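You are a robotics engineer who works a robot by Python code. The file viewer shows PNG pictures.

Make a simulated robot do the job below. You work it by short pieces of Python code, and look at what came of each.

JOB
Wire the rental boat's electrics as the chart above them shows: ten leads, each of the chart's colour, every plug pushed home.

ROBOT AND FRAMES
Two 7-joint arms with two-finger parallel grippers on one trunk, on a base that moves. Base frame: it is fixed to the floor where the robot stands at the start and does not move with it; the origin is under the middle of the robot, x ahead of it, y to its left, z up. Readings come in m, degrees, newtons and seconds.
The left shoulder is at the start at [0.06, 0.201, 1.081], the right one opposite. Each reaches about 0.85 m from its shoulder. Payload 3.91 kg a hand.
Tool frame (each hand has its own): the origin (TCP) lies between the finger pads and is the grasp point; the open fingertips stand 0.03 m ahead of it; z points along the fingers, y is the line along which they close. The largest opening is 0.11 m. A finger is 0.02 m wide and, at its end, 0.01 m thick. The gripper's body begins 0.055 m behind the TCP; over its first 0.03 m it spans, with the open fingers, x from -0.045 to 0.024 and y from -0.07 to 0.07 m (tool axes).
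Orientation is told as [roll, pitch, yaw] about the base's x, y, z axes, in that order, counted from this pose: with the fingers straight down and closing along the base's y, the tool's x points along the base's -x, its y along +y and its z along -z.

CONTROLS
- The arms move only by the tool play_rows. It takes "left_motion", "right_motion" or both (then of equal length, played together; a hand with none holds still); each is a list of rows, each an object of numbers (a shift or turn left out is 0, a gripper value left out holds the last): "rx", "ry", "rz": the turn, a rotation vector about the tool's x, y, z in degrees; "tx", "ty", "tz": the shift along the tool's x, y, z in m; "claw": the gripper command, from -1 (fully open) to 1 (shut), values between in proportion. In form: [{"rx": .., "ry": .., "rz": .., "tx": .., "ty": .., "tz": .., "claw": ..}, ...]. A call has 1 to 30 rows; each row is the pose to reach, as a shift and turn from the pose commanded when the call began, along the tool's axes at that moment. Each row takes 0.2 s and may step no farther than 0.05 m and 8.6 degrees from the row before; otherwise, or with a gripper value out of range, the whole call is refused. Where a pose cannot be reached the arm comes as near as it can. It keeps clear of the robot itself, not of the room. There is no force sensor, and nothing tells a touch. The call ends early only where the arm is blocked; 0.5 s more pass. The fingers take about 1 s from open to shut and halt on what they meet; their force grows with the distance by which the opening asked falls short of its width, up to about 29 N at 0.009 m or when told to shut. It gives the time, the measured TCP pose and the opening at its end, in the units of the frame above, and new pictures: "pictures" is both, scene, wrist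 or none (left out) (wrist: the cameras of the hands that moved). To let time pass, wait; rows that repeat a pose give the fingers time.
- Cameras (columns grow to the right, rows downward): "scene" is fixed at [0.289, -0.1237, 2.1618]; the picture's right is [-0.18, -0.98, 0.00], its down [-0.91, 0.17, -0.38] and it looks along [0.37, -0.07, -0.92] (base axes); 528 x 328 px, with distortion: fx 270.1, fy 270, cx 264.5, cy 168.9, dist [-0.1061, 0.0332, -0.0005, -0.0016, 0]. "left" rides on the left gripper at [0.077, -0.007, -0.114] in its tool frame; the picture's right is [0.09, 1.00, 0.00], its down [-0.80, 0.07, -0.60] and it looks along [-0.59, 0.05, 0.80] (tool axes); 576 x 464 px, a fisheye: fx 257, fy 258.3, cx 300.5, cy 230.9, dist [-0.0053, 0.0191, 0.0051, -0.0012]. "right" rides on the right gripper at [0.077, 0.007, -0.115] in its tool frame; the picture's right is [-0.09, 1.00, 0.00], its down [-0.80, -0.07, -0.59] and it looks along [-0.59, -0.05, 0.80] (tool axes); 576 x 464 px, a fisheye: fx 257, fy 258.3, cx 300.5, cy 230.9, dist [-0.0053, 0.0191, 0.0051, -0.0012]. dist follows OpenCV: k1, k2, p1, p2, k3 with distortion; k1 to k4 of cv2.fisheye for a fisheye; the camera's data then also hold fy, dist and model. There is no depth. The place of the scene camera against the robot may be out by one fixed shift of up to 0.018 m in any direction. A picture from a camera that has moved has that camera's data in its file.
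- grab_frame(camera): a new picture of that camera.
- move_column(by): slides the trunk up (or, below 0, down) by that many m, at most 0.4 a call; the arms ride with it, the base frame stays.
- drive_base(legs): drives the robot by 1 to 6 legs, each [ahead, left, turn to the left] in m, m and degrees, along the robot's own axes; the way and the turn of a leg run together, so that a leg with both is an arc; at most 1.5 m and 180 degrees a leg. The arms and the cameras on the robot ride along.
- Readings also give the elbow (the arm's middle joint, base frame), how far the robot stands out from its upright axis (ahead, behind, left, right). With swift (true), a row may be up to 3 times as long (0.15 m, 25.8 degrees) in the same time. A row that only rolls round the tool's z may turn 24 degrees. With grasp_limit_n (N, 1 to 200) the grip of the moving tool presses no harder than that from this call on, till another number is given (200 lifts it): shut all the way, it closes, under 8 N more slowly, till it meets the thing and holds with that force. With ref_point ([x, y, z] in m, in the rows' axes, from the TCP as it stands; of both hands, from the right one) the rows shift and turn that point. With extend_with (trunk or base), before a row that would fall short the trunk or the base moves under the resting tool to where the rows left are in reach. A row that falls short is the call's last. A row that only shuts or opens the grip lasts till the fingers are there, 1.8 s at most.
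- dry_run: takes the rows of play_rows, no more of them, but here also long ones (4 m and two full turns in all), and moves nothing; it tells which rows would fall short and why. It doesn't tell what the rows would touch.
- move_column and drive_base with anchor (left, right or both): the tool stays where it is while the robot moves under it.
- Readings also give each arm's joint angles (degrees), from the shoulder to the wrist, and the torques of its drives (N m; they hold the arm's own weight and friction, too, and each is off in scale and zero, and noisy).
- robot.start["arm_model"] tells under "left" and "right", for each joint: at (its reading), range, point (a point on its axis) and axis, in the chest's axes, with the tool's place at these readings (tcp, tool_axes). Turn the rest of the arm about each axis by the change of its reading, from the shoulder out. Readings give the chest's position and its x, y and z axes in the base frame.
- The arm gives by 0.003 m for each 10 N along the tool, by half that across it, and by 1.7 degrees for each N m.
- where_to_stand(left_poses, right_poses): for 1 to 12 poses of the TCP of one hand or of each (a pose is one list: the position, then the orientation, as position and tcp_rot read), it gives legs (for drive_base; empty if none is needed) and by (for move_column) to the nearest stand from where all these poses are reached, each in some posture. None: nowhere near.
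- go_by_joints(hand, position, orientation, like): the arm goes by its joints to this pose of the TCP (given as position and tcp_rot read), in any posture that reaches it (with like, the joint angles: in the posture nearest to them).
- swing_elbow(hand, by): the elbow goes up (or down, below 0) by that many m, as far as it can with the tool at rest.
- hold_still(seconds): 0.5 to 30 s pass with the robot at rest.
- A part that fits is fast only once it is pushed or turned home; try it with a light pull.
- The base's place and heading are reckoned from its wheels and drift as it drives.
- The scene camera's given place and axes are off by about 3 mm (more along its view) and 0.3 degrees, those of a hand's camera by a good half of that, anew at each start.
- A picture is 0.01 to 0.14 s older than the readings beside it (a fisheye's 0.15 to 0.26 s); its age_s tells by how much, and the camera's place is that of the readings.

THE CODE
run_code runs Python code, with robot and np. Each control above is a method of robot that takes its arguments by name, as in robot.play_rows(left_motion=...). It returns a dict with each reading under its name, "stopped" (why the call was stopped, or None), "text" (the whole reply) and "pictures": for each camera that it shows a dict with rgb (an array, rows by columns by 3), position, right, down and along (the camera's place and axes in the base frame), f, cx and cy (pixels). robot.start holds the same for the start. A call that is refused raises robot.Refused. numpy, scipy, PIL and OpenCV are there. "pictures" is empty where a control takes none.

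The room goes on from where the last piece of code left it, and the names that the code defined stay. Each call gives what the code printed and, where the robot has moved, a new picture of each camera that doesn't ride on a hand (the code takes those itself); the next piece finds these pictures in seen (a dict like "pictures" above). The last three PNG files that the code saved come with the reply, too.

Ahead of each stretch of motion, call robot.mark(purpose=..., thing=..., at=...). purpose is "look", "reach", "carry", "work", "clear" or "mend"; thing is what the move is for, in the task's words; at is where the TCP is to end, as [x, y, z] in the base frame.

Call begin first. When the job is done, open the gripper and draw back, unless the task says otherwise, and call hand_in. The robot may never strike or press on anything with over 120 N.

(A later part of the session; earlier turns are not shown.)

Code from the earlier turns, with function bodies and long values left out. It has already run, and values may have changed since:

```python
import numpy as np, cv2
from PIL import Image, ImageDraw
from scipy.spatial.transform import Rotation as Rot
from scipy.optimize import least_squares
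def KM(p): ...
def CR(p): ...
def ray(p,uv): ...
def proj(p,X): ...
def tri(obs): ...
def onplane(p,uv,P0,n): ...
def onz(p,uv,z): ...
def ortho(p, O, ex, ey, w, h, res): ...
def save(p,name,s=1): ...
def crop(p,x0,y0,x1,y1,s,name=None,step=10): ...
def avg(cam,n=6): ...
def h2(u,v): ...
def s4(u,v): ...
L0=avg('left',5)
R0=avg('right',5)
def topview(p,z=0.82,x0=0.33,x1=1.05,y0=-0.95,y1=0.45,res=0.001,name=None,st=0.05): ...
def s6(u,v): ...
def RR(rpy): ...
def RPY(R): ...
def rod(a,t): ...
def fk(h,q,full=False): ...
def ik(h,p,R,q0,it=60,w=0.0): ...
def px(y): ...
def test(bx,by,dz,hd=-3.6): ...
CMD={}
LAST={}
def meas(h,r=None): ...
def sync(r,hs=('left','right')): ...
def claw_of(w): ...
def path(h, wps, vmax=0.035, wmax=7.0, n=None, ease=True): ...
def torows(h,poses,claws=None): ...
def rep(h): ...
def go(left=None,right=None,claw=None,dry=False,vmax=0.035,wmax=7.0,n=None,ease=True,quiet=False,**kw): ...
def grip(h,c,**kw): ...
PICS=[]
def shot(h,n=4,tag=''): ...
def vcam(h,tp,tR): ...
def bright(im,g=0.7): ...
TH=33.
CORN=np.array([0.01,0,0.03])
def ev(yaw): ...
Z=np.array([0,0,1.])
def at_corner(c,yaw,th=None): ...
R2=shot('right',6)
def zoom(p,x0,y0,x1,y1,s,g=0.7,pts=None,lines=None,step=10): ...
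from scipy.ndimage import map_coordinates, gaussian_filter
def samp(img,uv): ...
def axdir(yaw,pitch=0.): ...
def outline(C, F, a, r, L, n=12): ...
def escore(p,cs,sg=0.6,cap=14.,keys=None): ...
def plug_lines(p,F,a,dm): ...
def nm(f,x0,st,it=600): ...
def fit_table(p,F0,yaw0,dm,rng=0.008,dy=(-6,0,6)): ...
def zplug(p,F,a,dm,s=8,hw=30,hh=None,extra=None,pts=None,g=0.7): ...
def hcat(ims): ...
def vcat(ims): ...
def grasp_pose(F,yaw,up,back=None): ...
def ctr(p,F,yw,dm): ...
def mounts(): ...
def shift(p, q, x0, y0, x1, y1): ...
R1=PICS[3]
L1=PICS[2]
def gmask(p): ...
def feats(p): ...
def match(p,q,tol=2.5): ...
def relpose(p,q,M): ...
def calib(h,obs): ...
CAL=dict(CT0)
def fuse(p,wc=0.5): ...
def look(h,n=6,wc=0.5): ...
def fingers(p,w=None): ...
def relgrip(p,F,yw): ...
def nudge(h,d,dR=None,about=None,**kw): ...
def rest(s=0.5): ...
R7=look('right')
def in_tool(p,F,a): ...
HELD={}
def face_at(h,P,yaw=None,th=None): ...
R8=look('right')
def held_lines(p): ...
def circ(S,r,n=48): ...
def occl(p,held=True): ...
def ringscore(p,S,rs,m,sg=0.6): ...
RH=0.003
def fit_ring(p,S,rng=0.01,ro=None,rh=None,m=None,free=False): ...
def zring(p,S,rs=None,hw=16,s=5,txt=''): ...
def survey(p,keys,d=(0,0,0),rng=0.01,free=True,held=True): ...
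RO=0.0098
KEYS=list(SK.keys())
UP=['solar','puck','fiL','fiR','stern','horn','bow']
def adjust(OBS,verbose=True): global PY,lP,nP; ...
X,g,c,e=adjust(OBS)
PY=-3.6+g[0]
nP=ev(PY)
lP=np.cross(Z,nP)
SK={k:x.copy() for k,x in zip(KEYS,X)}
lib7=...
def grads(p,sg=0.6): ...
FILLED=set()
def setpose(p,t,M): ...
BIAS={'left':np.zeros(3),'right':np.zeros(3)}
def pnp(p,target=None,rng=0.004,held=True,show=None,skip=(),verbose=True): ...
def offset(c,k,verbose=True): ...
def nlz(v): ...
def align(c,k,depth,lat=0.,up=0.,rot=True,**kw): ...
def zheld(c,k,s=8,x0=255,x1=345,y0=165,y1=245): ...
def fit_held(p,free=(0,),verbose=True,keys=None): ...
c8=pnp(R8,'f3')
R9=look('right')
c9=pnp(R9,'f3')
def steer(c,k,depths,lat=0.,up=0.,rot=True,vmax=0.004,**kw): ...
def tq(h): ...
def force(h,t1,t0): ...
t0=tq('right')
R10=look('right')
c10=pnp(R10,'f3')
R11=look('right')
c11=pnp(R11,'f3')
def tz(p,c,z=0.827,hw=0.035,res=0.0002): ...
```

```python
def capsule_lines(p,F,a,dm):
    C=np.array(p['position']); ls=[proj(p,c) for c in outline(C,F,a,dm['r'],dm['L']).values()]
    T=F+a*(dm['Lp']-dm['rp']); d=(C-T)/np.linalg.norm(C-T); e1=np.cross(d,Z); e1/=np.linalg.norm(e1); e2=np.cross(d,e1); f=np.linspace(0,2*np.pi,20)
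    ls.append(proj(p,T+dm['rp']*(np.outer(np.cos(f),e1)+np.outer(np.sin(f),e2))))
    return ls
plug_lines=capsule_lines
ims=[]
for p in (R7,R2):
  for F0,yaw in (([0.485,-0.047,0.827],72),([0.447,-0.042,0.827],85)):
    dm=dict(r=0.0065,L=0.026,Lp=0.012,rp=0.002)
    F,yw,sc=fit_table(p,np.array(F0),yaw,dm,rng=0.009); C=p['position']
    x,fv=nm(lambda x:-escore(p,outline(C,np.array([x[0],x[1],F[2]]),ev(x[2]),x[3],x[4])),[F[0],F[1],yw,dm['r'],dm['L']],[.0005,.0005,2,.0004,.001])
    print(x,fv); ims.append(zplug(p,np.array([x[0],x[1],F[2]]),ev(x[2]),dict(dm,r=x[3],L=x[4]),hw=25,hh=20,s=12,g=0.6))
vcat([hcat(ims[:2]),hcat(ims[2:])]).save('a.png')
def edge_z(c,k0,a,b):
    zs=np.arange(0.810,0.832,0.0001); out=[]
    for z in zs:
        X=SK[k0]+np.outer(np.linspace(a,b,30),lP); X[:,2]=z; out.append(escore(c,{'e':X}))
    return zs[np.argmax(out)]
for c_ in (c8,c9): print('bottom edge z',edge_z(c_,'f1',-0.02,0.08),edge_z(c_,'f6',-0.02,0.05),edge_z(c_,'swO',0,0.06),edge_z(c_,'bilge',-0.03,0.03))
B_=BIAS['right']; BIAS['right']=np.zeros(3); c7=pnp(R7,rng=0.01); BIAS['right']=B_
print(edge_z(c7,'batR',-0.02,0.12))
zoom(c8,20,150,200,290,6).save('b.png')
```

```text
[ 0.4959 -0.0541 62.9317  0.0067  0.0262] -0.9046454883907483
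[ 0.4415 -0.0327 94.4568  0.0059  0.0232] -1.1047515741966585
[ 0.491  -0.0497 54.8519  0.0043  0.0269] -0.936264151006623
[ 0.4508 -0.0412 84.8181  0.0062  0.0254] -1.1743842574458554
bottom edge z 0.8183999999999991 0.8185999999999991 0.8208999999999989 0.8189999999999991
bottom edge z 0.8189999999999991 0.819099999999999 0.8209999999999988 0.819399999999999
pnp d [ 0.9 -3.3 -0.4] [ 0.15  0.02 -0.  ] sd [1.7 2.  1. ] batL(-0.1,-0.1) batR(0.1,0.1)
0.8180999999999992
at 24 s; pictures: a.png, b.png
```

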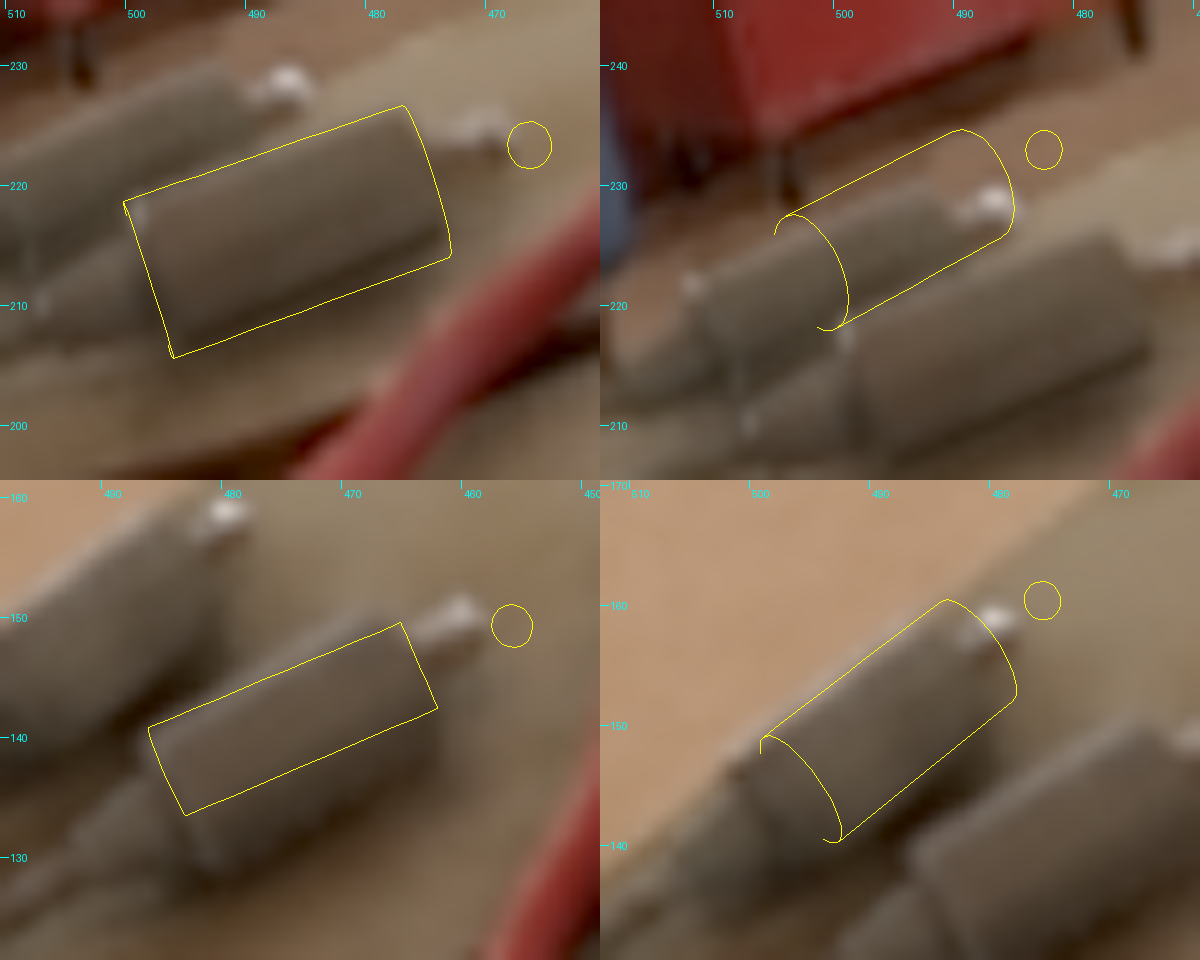

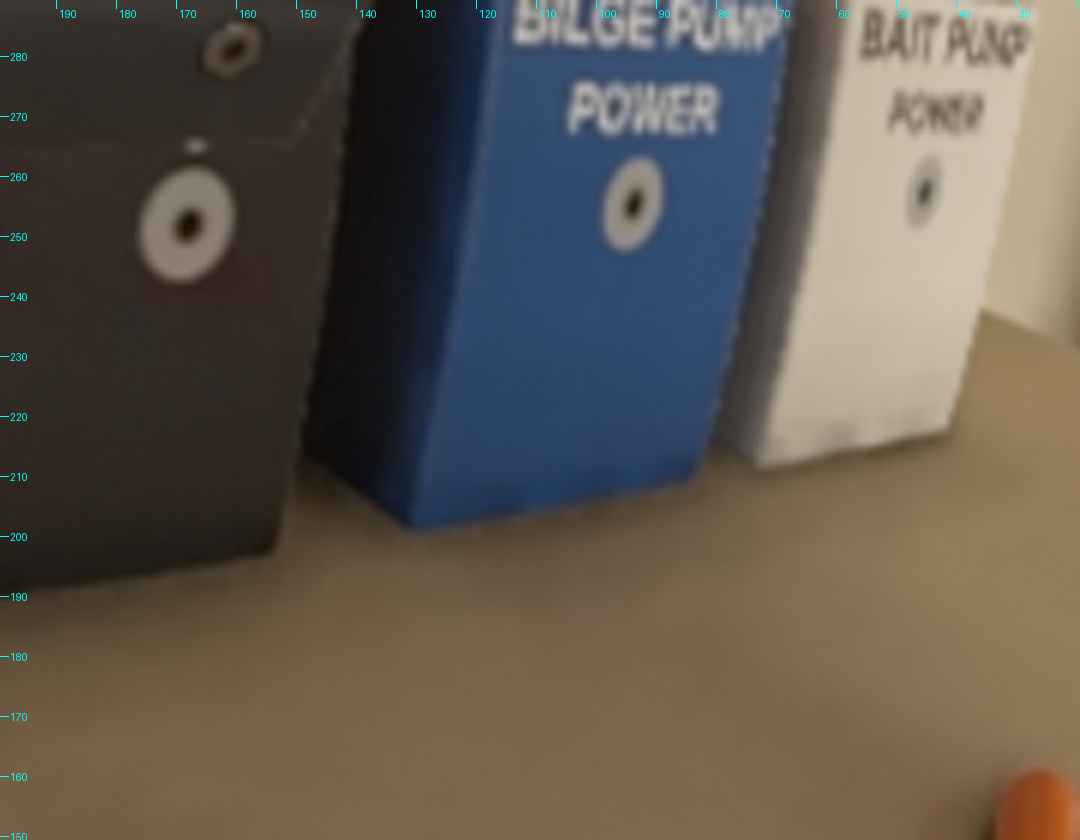

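```python
H=HELD['right']; Ct=CAL['right'][0]; B=RR([0,-33,0]).T
H['F']=H['F']+B@np.array([-0.0003,0,0])
tip=H['F']+B@[0.009,0,0]; v=tip-Ct; kf=0.0046/(v@B[:,0]); H['F']=H['F']+(H['F']-Ct)*kf; H['F'][1]=0
DM=dict(r=0.0067,L=0.0265,Lp=0.009,rp=0.002); H['dm']=DM; print(kf,H['F'],B.T@(H['F']-CORN))
fit_held(R11,(0,1)); fit_held(R11,(0,1,4,5)); offset(c11,'f3')
t0=tq('right')
robot.mark(purpose='work',thing='green lead, first plug, into fuse panel 3',at=face_at('right',SK['f3'])[0].tolist())
steer(c11,'f3',[-0.011,-0.011,-0.009,-0.0075,-0.006]); rest()
R12=look('right'); c12=pnp(R12,'f3'); offset(c12,'f3'); print(tq('right'),force('right',tq('right'),t0))
print('plug shift',shift(R9,R12,287,176,309,200))
zheld(c12,'f3').save('a.png')
```

```text
0.027900095246642807 [-0.0122  0.      0.041 ] [0.0246 0.     0.0028]
held fit (0, 1) [-0.43 -0.17] sc 0.86 (from 0.84)
held fit (0, 1, 4, 5) [-0.47 -0.22  0.08  0.07] sc 0.86 (from 0.84)
face-socket (in,left,up) mm [-10.47  -0.13  -2.39] yaw,pitch [ 0.07 -0.1 ]
right t=25.5 [ 0.8881 -0.3132  0.915 ] [ -0.1 -32.5  -2.8] err mm [-2.9  1.5  0.1] w 0.0128 q [-20.8, 70.6, -16.9, 52.0, -22.7, 33.7, 32.1] el [0.5099, -0.3889, 1.2253] stop None
pnp d [-3.2  0.7  0.5] [-0.03 -0.1   0.01] sd [0.1 0.1 0.1] swO(0.1,-0.0) fP(-0.0,-0.0) f1(-0.0,0.0) f2(0.1,0.1) f4(-0.2,0.1) f5(0.1,-0.0) f6(0.0,-0.0) bilge(-0.0,0.0) bait(-0.2,0.2) fiR(-0.0,-0.1) horn(-0.1,-0.1)
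face-socket (in,left,up) mm [-7.84  0.19  0.02] yaw,pitch [ 0.07 -0.38]
[ -6.62 -20.54  -0.25  -7.47  -0.38  -1.32   0.04] [3.7 0.3 0.4]
plug shift (array([-0.0235, -0.2426], dtype=float32), 0.979)
at 26 s; pictures: scene, a.png
```

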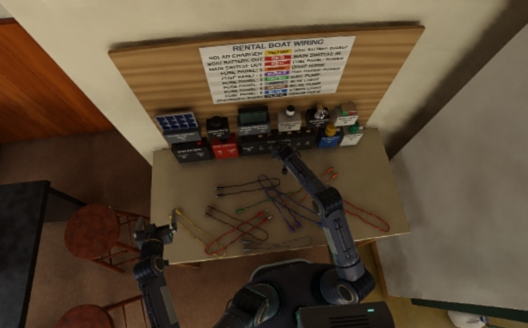

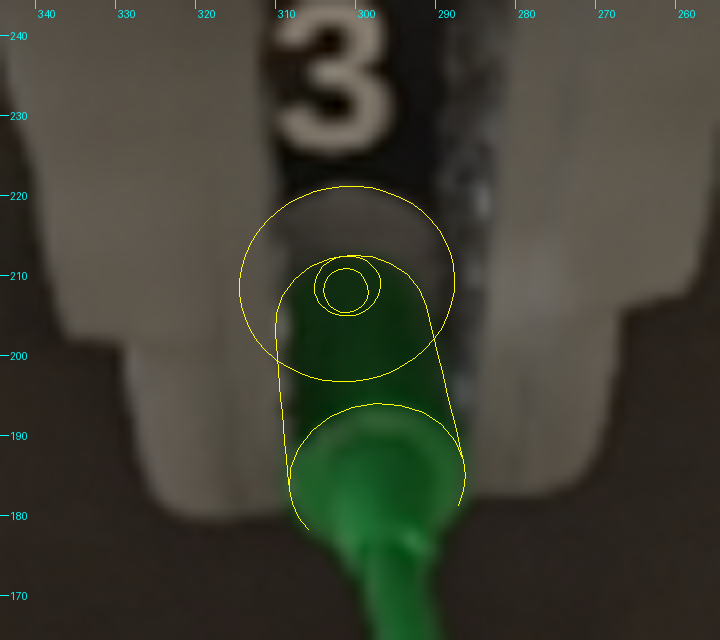

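```python
def probe(h,k,t0,ref=None,img=None):
    p=look(h,4); c=pnp(p,k,verbose=False,skip=(k,)); o,a=offset(c,k,False); f=force(h,tq(h),t0)
    print('face-socket',(o*1e3).round(2),'ang',a.round(2),'force',f,'n',len(c['obs']),'slip',None if ref is None else shift(ref,p,*PBOX[h])[0].round(2))
    if img: zheld(c,k).save(img)
    return c
PBOX={'right':(287,176,309,200),'left':(290,176,312,200)}
nudge('right',0.003*nP,ease=False,n=2,quiet=True); rest(); c13=probe('right','f3',t0,R9,'a.png')
```

```text
face-socket [-6.3   0.22  0.01] ang [ 0.06 -0.43] force [ 6.9  0.7 -1.3] n 11 slip [ 0.04 -0.16]
at 27 s; pictures: scene, a.png
```

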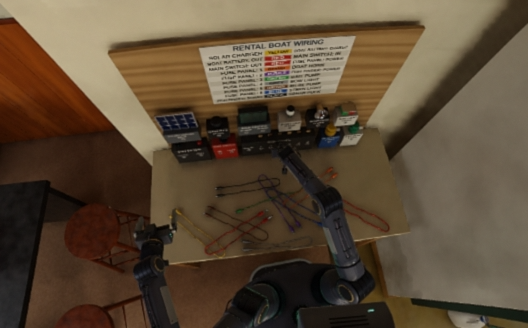

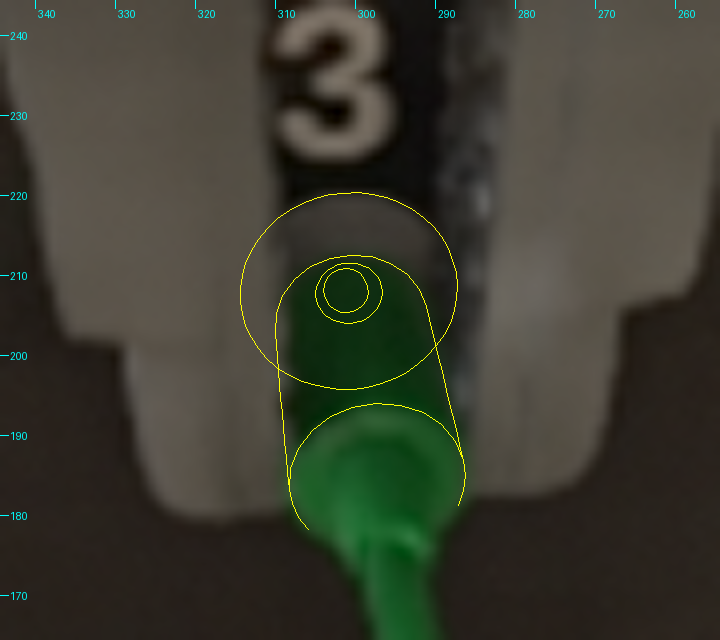

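```python
nudge('right',0.006*nP,ease=False,n=3,quiet=True); rest(); c14=probe('right','f3',t0,R9,'a.png')
```

```text
face-socket [-0.71  0.19  0.03] ang [ 0.06 -0.53] force [ 8.4  0.2 -1.6] n 10 slip [ 0.1 -0.1]
at 29 s; pictures: scene, a.png
```

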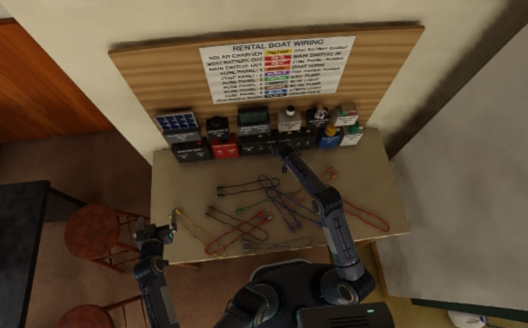

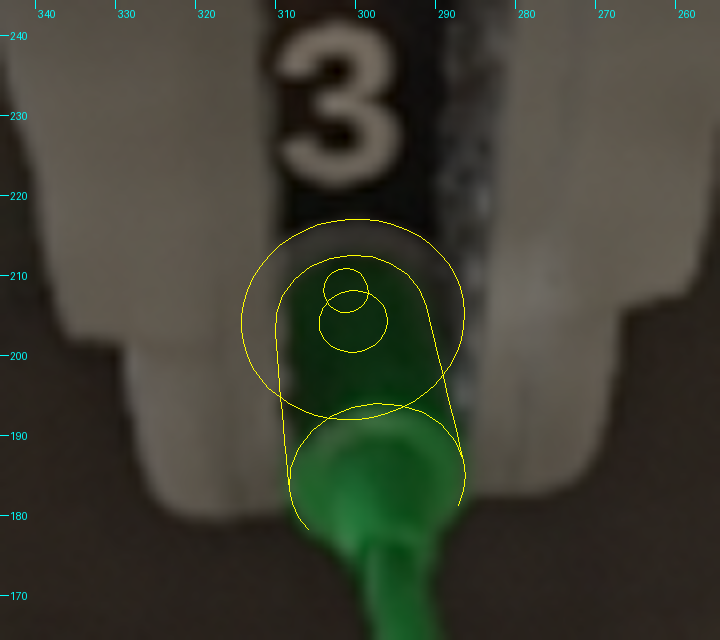

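```python
nudge('right',0.004*nP,ease=False,n=2,quiet=True); rest(); c15=probe('right','f3',t0,R9,'a.png')
```

```text
face-socket [-0.61  0.24  0.03] ang [ 0.04 -1.2 ] force [17.9  0.2 -2.3] n 9 slip [ 0.08 -0.3 ]
at 30 s; pictures: scene, a.png
```

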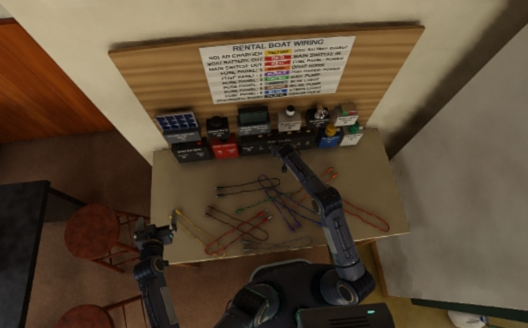

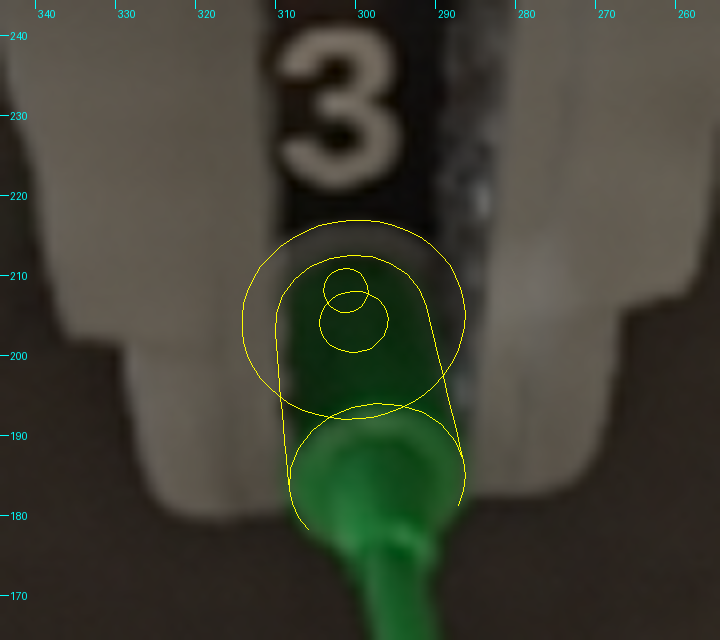

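```python
nudge('right',-0.0095*nP,ease=False,n=3,quiet=True); rest(); c16=probe('right','f3',t0,R9,'a.png')
```

```text
face-socket [-0.76  0.24 -0.01] ang [0.07 0.12] force [-5.1  0.3  2.7] n 10 slip [-0.02 -0.27]
at 31 s; pictures: scene, a.png
```

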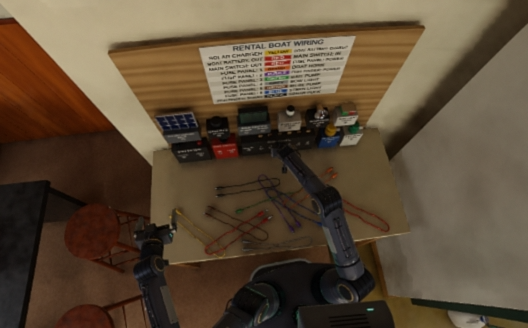

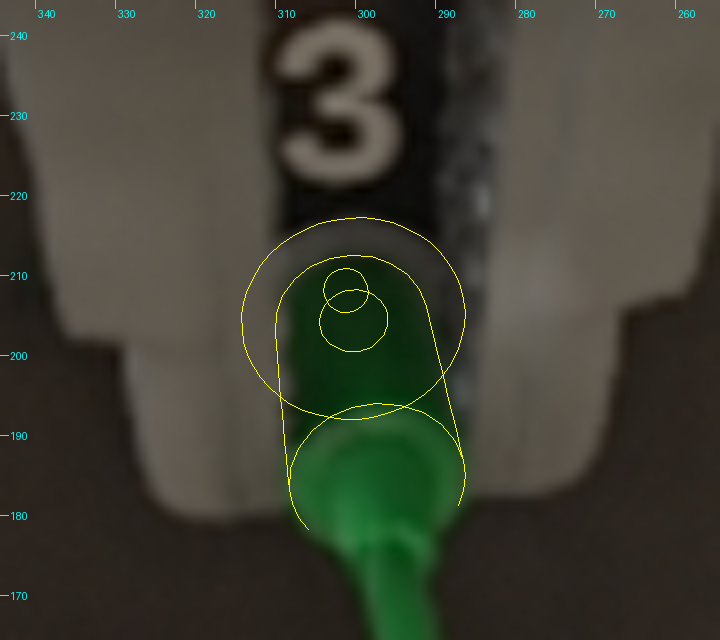

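```python
lib8=r'''
ZC=0.8204   # height of the model's finger corner when the tips touch the table
def zaxis(dm): return ZC-0.0024+dm['r']
AHEAD=0.022
def grasp_pose(F,yaw,up,ahead=None):
    c=np.array([F[0],F[1],ZC+up])-(ahead or AHEAD)*ev(yaw); return at_corner(c,yaw)
def relgrip(p,F,yw):
    t,M=p['tool']; c=t+M@CORN; a=ev(RPY(M)[2]); l=np.cross(Z,a); m=F-ev(yw)*0.016
    return np.array([(F-c)@a*1e3,(m-c)@l*1e3,(c[2]-ZC)*1e3,(yw-RPY(M)[2]+180)%360-180]).round(1)
def release(h,k,back=0.002,w=0.032):
    p,R=CMD[h]; P=[(p+back*nP,R)]*3
    r=robot.play_rows(**{h+'_motion':torows(h,P,[1.0,claw_of(w),claw_of(w)])}); LAST['r']=r; CMD[h]=P[-1]
    if r[h+'_grip_width']<w-0.006: rest()
    print('open',LAST['r'][h+'_grip_width']); FILLED.add(k); HELD[h]=None
def away(h,d=0.06):
    p,R=CMD[h]; return (p-R[:,2]*d,R)
HOV={}
def hover_fit(h,F0,yaw0,dm,rng=0.009,dy=(-8,0,8),img='a.png',p=None):
    p=p or look(h); F,yw,sc=fit_table(p,np.array([F0[0],F0[1],zaxis(dm)]),yaw0,dm,rng,dy)
    HOV[h]=dict(p=p,F=F,yaw=yw,dm=dm,tq=tq(h)); print('plug',F,round(yw,1),'sc %.2f'%sc,'ahead,left,up,dyaw',relgrip(p,F,yw))
    hcat([zplug(p,F,ev(yw),dm,s=7,hw=40,hh=45),Image.fromarray(p['rgb'][:300,60:540][::-1,::-1]).resize((1008,630),Image.LANCZOS)]).save(img)
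def sceneview(name='s.png'):
    p=shot('scene',6); bright(topview(p,z=0.823,x0=0.36,x1=1.0,y0=-0.9,y1=0.42,res=0.001),0.75).save(name); return p
'''
open('lib8.py','w').write(lib8); exec(lib8)
FG2=np.array([0.6345,-0.0385,0.8247]); hv=grasp_pose(FG2,103,0.035)
robot.mark(purpose='clear',thing='green lead, first plug',at=away('right')[0].tolist())
release('right','f3')
robot.mark(purpose='reach',thing='green lead, second plug',at=hv[0].tolist())
go(right=[away('right',0.07),at_corner([0.72,-0.17,0.94],55),hv]); rest()
hover_fit('right',FG2,103,DM)
```

```text
open 0.0315
right t=36.9 [ 0.6385 -0.0664  0.8875] [  0.  -32.9 102.9] err mm [-2.7  1.3  1.5] w 0.0315 q [-9.4, 75.4, 36.5, 70.7, -31.3, 44.2, -57.0] el [0.5354, -0.4331, 1.1804] stop None
plug [ 0.6336 -0.0353  0.8247] 102.9 sc 1.15 ahead,left,up,dyaw [24.3 -1.2 36.   0.1]
at 37 s; pictures: scene, a.png
```

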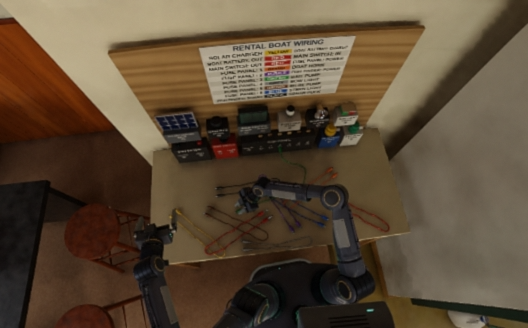

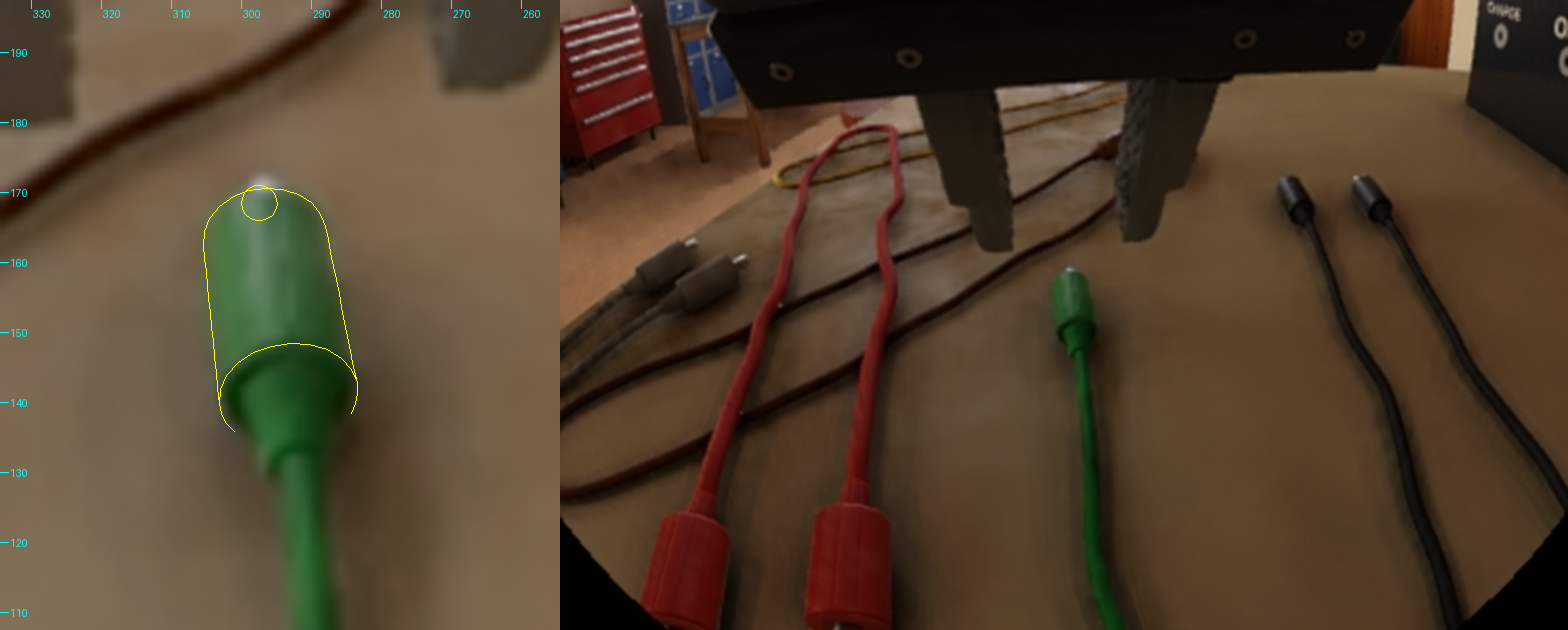

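```python
def descend(h,up=-0.0008,ahead=None,close=True,lat=0.):
    V=HOV[h]; t,M=V['p']['tool']; pt,Rt=grasp_pose(V['F']+lat*ev(V['yaw']+90),V['yaw'],up,ahead); p,R=CMD[h]
    dR=Rt@M.T; c=p+R@CORN+(pt+Rt@CORN-t-M@CORN); Rn=dR@R; pn=c-Rn@CORN
    d=pn-p; hz=np.array([d[0],d[1],0])
    P=[]
    for fh,fv in ((.45,.25),(.85,.6),(1,.88),(1,1)):
        P.append((p+hz*fh+Z*d[2]*fv,R@Rot.from_rotvec(Rot.from_matrix(R.T@Rn).as_rotvec()*fh).as_matrix()))
    r=robot.play_rows(**{h+'_motion':torows(h,P)}); LAST['r']=r
    if r['stopped']: print('STOPPED',r['text']); sync(r,[h]); return
    CMD[h]=P[-1]; print('force',force(h,tq(h),V['tq']))
    if close: grip(h,1.0); print('force',force(h,tq(h),V['tq']))
HUP={'left':0.0,'right':0.0}
def take(h,img='a.png',hup=None):
    V=HOV[h]; p=look(h); dm=V['dm']; B=RR([0,-TH,0]).T
    up=dm['r']-0.0024+HUP[h] if hup is None else hup
    HELD[h]=H=dict(F=CORN*[1,0,1]+B@np.array([AHEAD,0,up]),dm=dm,th=TH,ref=p)
    t,M=p['tool']; C=np.array(p['position'])
    g=np.arange(-0.008,0.008,0.0005); sc=[escore(p,outline(C,t+M@(H['F']+B[:,0]*x),M@B[:,0],dm['r'],dm['L'])) for x in g]
    H['F']=H['F']+B[:,0]*g[np.argmax(sc)]
    x=fit_held(p,(0,1)); H['F']=H['F']+B[:,0]*x[0]*1e-3
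    fit_held(p,(0,1,4,5)); print('held: face from corner',(B.T@(H['F']-CORN)*1e3).round(1),'corner z',round((t+M@CORN)[2],4))
    zoom(p,262,160,338,230,9,lines=held_lines(p)).save(img); return p
robot.mark(purpose='reach',thing='green lead, second plug',at=grasp_pose(HOV['right']['F'],103,0)[0].tolist())
descend('right'); G=take('right')
```

```text
force [ 0.9  0.3 -2.3]
right t=39.2 [ 0.6412 -0.0651  0.8502] [  0.  -32.9 102.9] err mm [-0.7  0.1  1. ] w 0.0125 q [-8.3, 80.1, 36.6, 68.8, -34.3, 42.5, -57.6] el [0.5413, -0.4293, 1.1507] stop None
force [-1.3  0.  -2.2]
held fit (0, 1) [-0.12 -0.4 ] sc 0.86 (from 0.80)
held fit (0, 1, 4, 5) [ 1.13 -0.26 -0.42  0.35] sc 0.90 (from 0.80)
held: face from corner [23.9  0.   4.3] corner z 0.8192
at 39 s; pictures: scene, a.png
```

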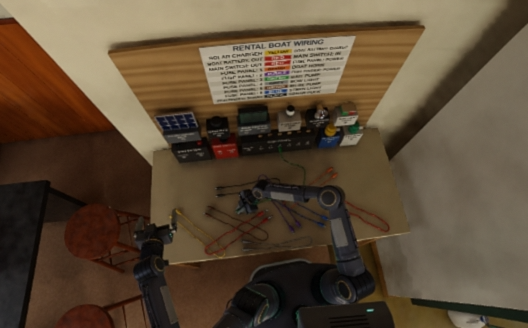

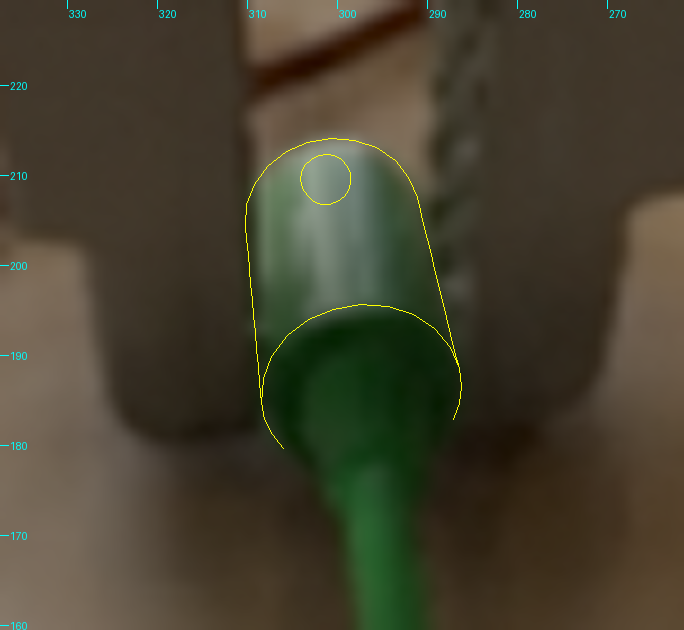

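```python
def slide(h,dup):
    # move the held model along the camera's ray so that its height changes by dup
    H=HELD[h]; B=RR([0,-H['th'],0]).T; v=H['F']-B[:,0]*H['dm']['L']/2-CAL[h][0]; H['F']=H['F']+v*dup/(v@B[:,2]); H['F'][1]=0
    print('held',(B.T@(H['F']-CORN)*1e3).round(1))
slide('right',0.0007); HUP['right']=0.0007
ST={}
def carry(h,k,via,what,lift=0.05,stand=0.022,img='a.png',**kw):
    p0,R0_=CMD[h]; e=meas(h)[0]-p0; e=np.clip(e,-0.0015,0.0015); e[2]=0
    end=face_at(h,SK[k]-stand*nP-BIAS[h]-e)
    wps=([(p0+[0,0,lift],R0_)] if lift else [])+[face_at(h,v[:3],v[3]) for v in via]+[end]
    d=go(**{h:wps},dry=True,**kw)
    if 'every row is in reach' not in d['text']: return None
    robot.mark(purpose='carry',thing=what,at=end[0].tolist())
    r=go(**{h:wps},**kw)
    if r['stopped']: return None
    rest(); return sight(h,k,img)
def sight(h,k,img='a.png',rng=0.005):
    p=look(h); c=pnp(p,k,rng=rng); offset(c,k); fit_held(p,(0,1)); fit_held(p,(0,1,3)); ST[h]=dict(c=c,p=p,tq=tq(h)); BIAS[h]=c['dpose']
    hcat([zheld(c,k,s=7,x0=262,x1=338,y0=160,y1=250),Image.fromarray(p['rgb'][::-1,::-1]).resize((782,630),Image.LANCZOS)]).save(img); return c
c=carry('right','bait',[(0.71,-0.38,0.92,45),(0.80,-0.68,0.90,0)],'green lead, second plug, to the bait pump')
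```

```text
held [22.6  0.   5. ]
24 rows: every row is in reach
right t=45.0 [ 0.8537 -0.7034  0.9123] [ -0.1 -33.1  -3.4] err mm [-1.3  1.2 -0.2] w 0.0125 q [25.9, 56.7, 6.1, 52.3, -16.3, 32.9, -16.3] el [0.464, -0.6337, 1.2123] stop None
pnp d [-2.9  0.3  0.2] [ 0.03  0.06 -0.05] sd [0.4 0.2 0.4] f5(-0.0,-0.0) f6(0.1,0.0) bilge(-0.1,-0.0) bait(-0.1,-0.1) bow(0.2,-0.1)
face-socket (in,left,up) mm [-22.     0.22   0.08] yaw,pitch [-0.33  0.03]
held fit (0, 1) [-1.69 -0.27] sc 1.24 (from 1.14)
held fit (0, 1, 3) [-0.22 -0.27  1.73] sc 1.25 (from 1.14)
at 46 s; pictures: scene, a.png
```

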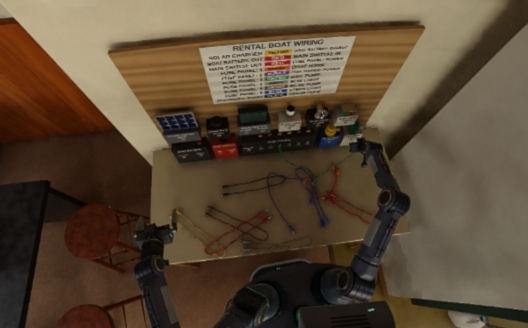

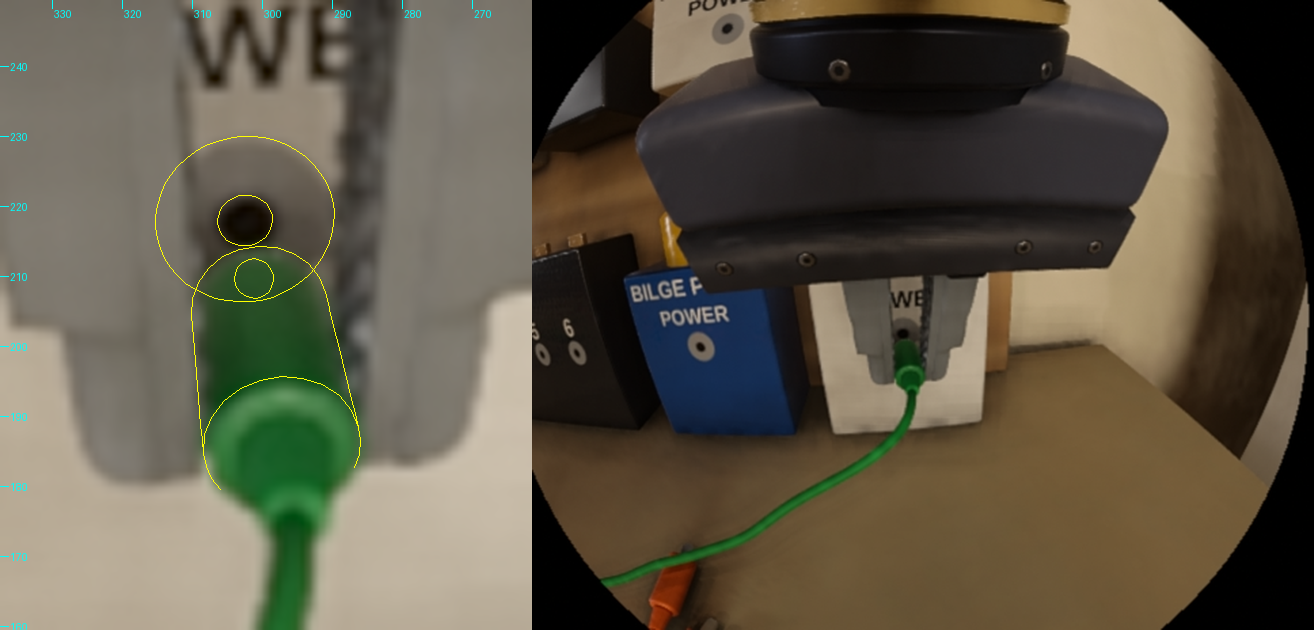

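```python
def axial(h,d):
    H=HELD[h]; H['F']=H['F']+RR([0,-H['th'],0]).T[:,0]*d
def enter(h,k,what,lat=0.,up=0.,end=-0.0025,img='a.png'):
    c=ST[h]['c']; Lp=HELD[h]['dm']['Lp']; o,_=offset(c,k,False)
    robot.mark(purpose='work',thing=what,at=face_at(h,SK[k])[0].tolist())
    a=-Lp-0.0025; ds=([(o[0]+a)/2] if o[0]<a-0.006 else [])+[a]+list(np.linspace(a,end,max(3,int((end-a)/0.003)+1))[1:])
    steer(c,k,ds,lat,up); rest(); return state(h,k,img)
def state(h,k,img=None):
    p=look(h,4); c=pnp(p,k,verbose=False,skip=(k,),rng=0.005); o,a=offset(c,k,False); f=force(h,tq(h),ST[h]['tq'])
    print('face-socket',(o*1e3).round(2),'ang',a.round(2),'force',f,'n',len(c['obs']),'slip',shift(ST[h]['p'],p,*PBOX[h])[0].round(2))
    if img: zheld(c,k,s=6,x0=262,x1=338,y0=160,y1=240).save(img)
    c['o']=o; c['force']=f; return c
axial('right',-0.0012)
c=enter('right','bait','green lead, second plug, into the bait pump')
sceneview()
```

```text
right t=46.9 [ 0.8714 -0.7054  0.9138] [  0.1 -32.4  -3. ] err mm [-4.3  0.7  1.3] w 0.0125 q [25.1, 60.7, 6.7, 44.1, -16.1, 38.0, -17.5] el [0.4775, -0.6273, 1.1947] stop None
face-socket [-5.68 -0.08  0.78] ang [ 0.16 -0.56] force [ 9.3 -0.5 -2.2] n 3 slip [ 0.   -0.02]
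at 48 s; pictures: scene, a.png, s.png
```

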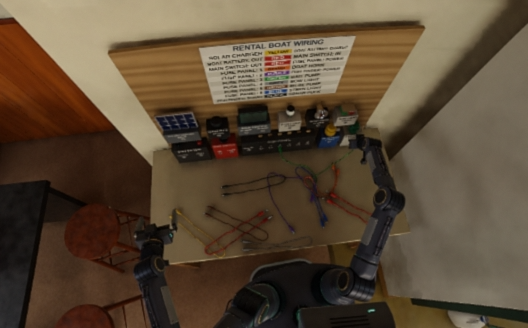

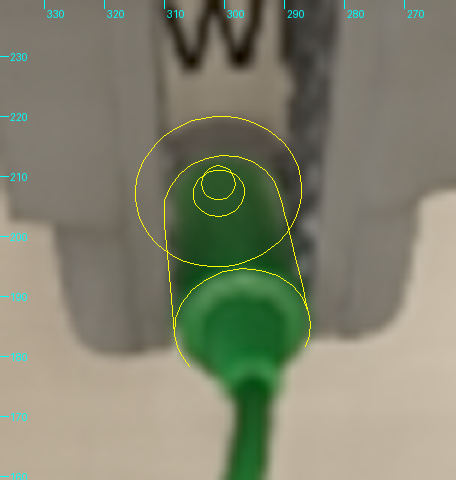

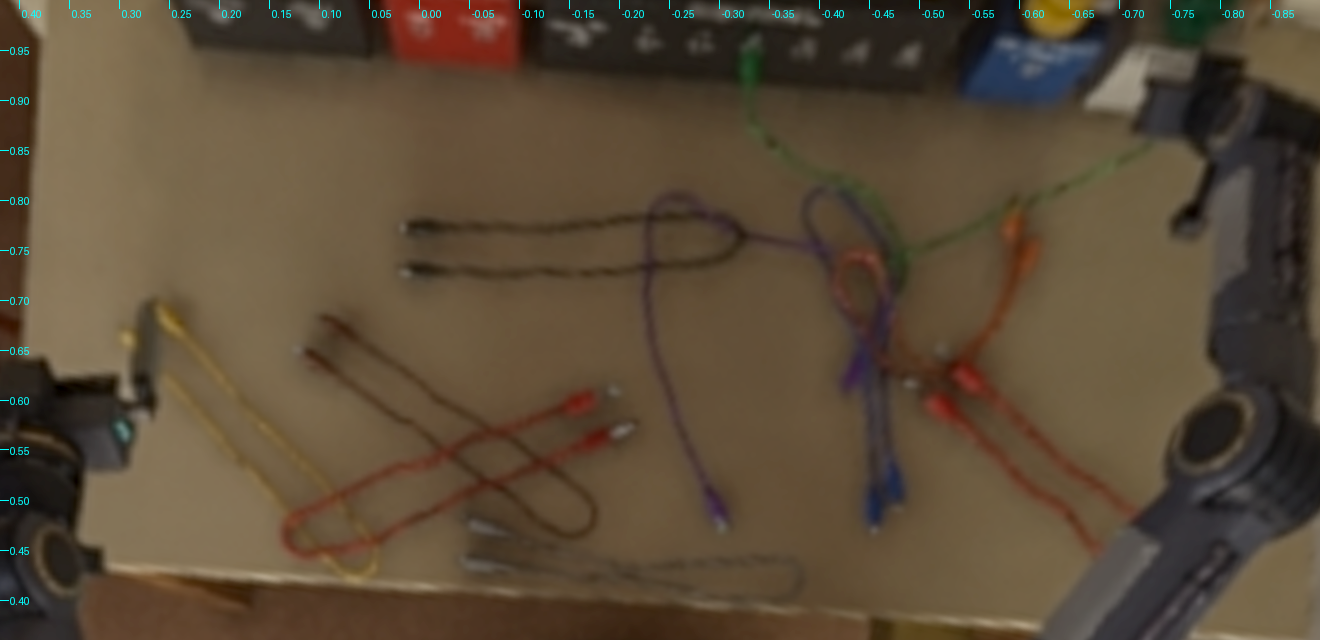

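```python
def home(h,k,c,target=18.,img='a.png'):
    o=c['o']; f=c['force']; d=-o[0]+max(target-f[0],4)*0.00042
    nudge(h,d*nP+Z*np.clip(f[2]+1,-3,3)*-0.00025,ease=False,n=max(2,int(np.ceil(d/0.003))),quiet=True); rest(); c1=state(h,k,img)
    return c1
def pull(h,k,c1,img=None):
    f=c1['force']; d=(f[0]+4.5)*0.00041
    nudge(h,-d*nP,ease=False,n=3,quiet=True); rest(); c2=state(h,k,img)
    print('moved under the pull %.2f mm'%((c2['o'][0]-c1['o'][0])*1e3)); return c2
c1=home('right','bait',c)
```

```text
face-socket [-1.54  0.05  0.87] ang [ 0.17 -1.17] force [15.6  0.   0.9] n 3 slip [ 0.01 -0.05]
at 50 s; pictures: scene, a.png
```

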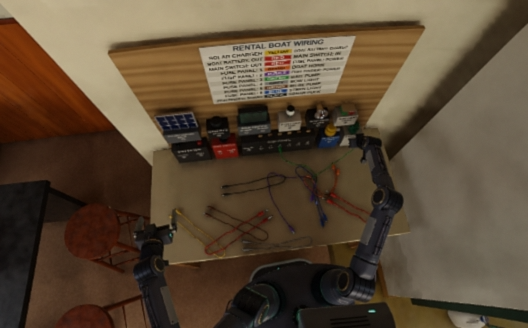

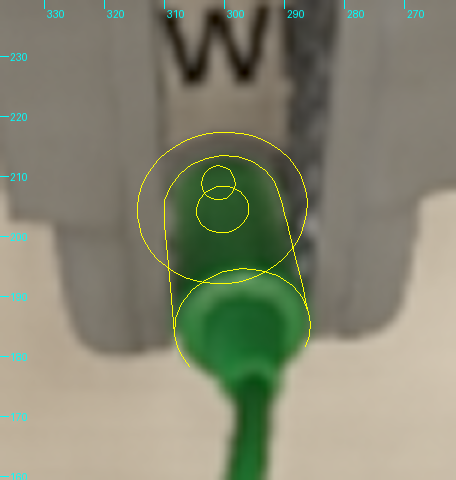

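```python
HUP['right']=0.0
c2=pull('right','bait',c1)
p=shot('scene',10); bright(topview(p,z=0.823,x0=0.44,x1=0.88,y0=-0.68,y1=-0.18,res=0.0005,st=0.02),0.7).save('s.png')
```

```text
face-socket [-1.69  0.11  0.67] ang [0.08 0.03] force [ 0.9  0.8 -2.1] n 3 slip [ 0.07 -0.  ]
moved under the pull -0.15 mm
at 51 s; pictures: scene, s.png
```

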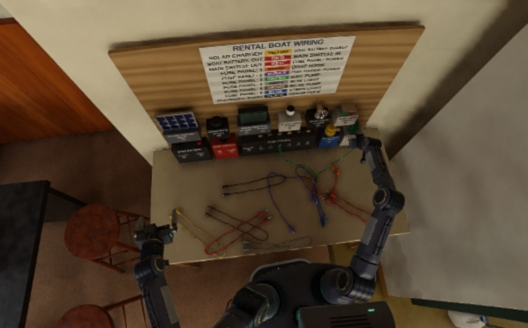

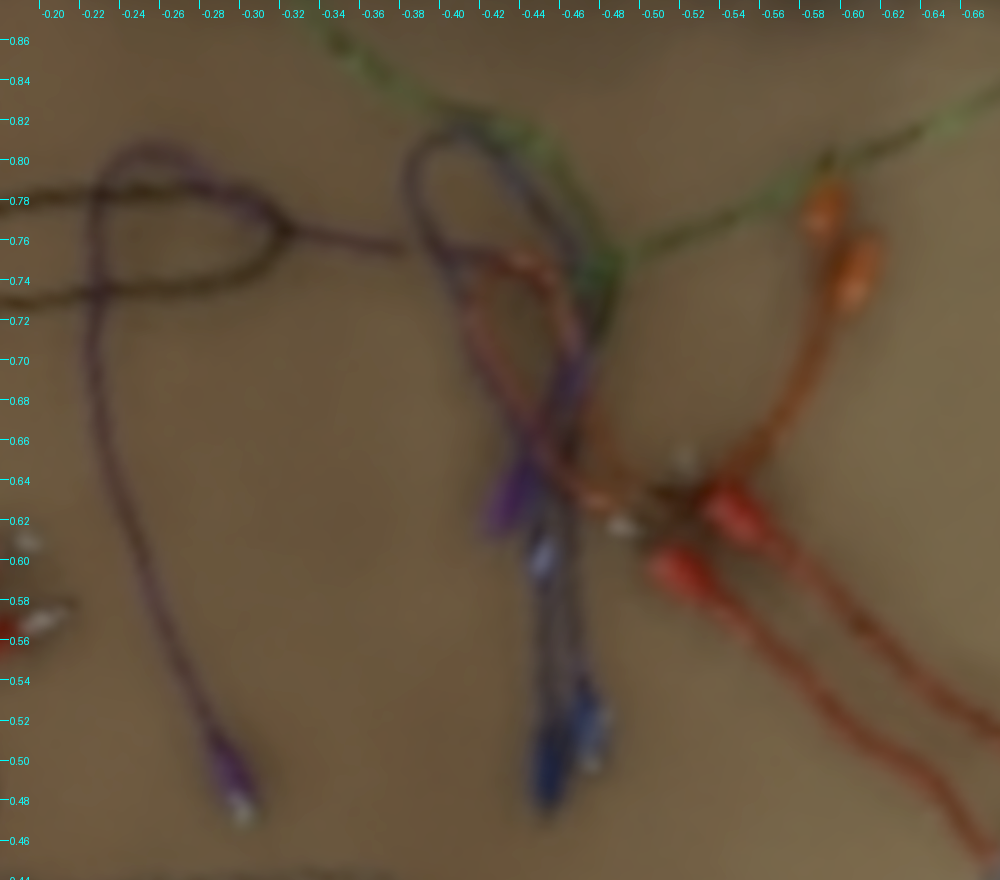

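```python
nudge('right',-0.0025*nP,ease=False,n=1,quiet=True); rest(); c2=state('right','bait')
p=PICS[-1]
hcat([bright(topview(p,z=0.8247,x0=0.70,x1=0.90,y0=-0.68,y1=-0.40,res=0.0004,st=0.02)),bright(topview(ST['right']['p'],z=0.8247,x0=0.70,x1=0.90,y0=-0.68,y1=-0.40,res=0.0004,st=0.02))]).save('a.png')
zoom(ST['right']['p'],420,0,576,120,7).save('b.png')
```

```text
face-socket [-2.02  0.01  0.7 ] ang [-0.01  0.53] force [-7.7  2.1 -0.3] n 3 slip [ 0.04 -0.01]
at 52 s; pictures: scene, a.png, b.png
```

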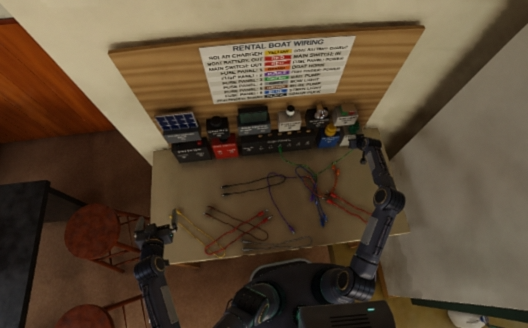

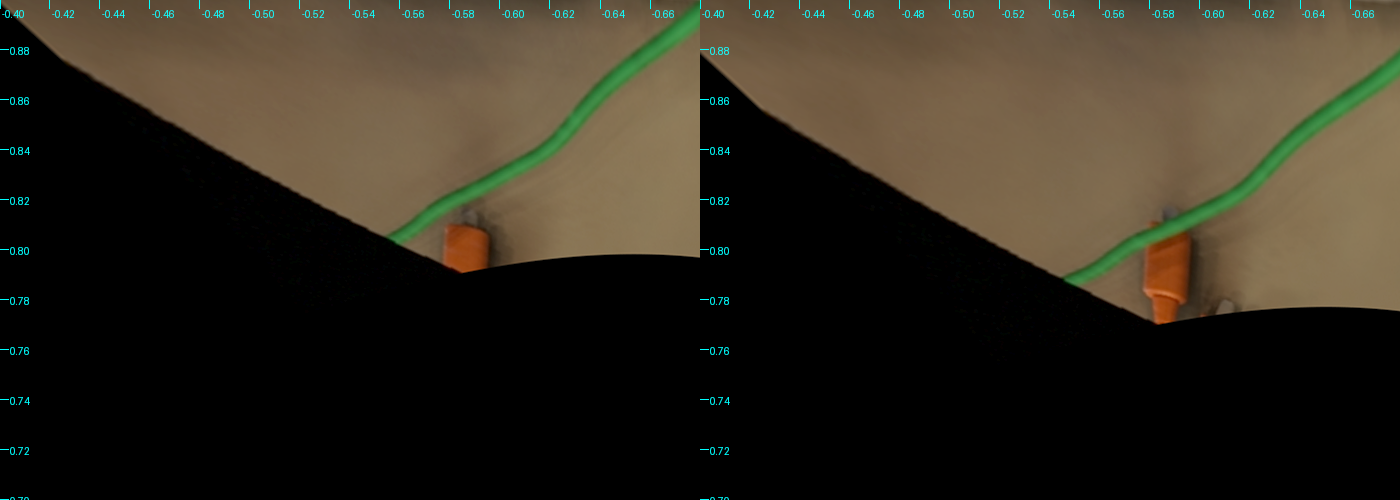

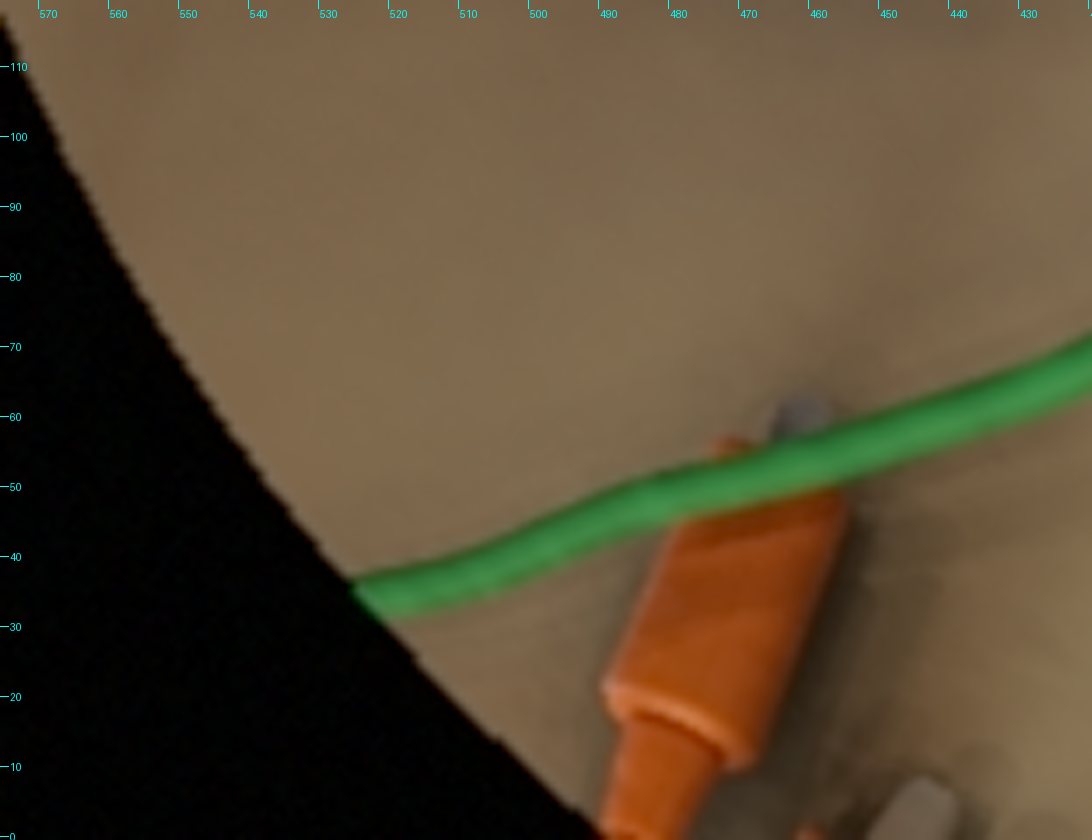

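```python
nudge('right',0.0095*nP,ease=False,n=2,quiet=True); print(force('right',tq('right'),ST['right']['tq']))
robot.mark(purpose='clear',thing='green lead, second plug',at=away('right')[0].tolist())
release('right','bait',back=-0.0065,w=0.028)
FO=np.array([0.807,-0.587,0.8247]); hv=grasp_pose(FO,0,0.04,0.03)
robot.mark(purpose='reach',thing='orange lead, first plug',at=hv[0].tolist())
go(right=[away('right',0.05),at_corner([0.78,-0.63,0.90],-1),hv]); rest()
hover_fit('right',FO,0,DM)
```

```text
[11.6 -1.1  0.5]
open 0.0285
right t=56.0 [ 0.7678 -0.5865  0.8892] [  0.  -33.1  -0.3] err mm [-1.2  0.5 -1.8] w 0.0285 q [12.5, 44.7, -5.9, 89.2, -23.3, 9.4, 0.7] el [0.4411, -0.5832, 1.2844] stop None
plug [ 0.808  -0.5874  0.8247] -3.6 sc 1.75 ahead,left,up,dyaw [32.  -0.2 38.7 -3.4]
at 56 s; pictures: scene, a.png
```

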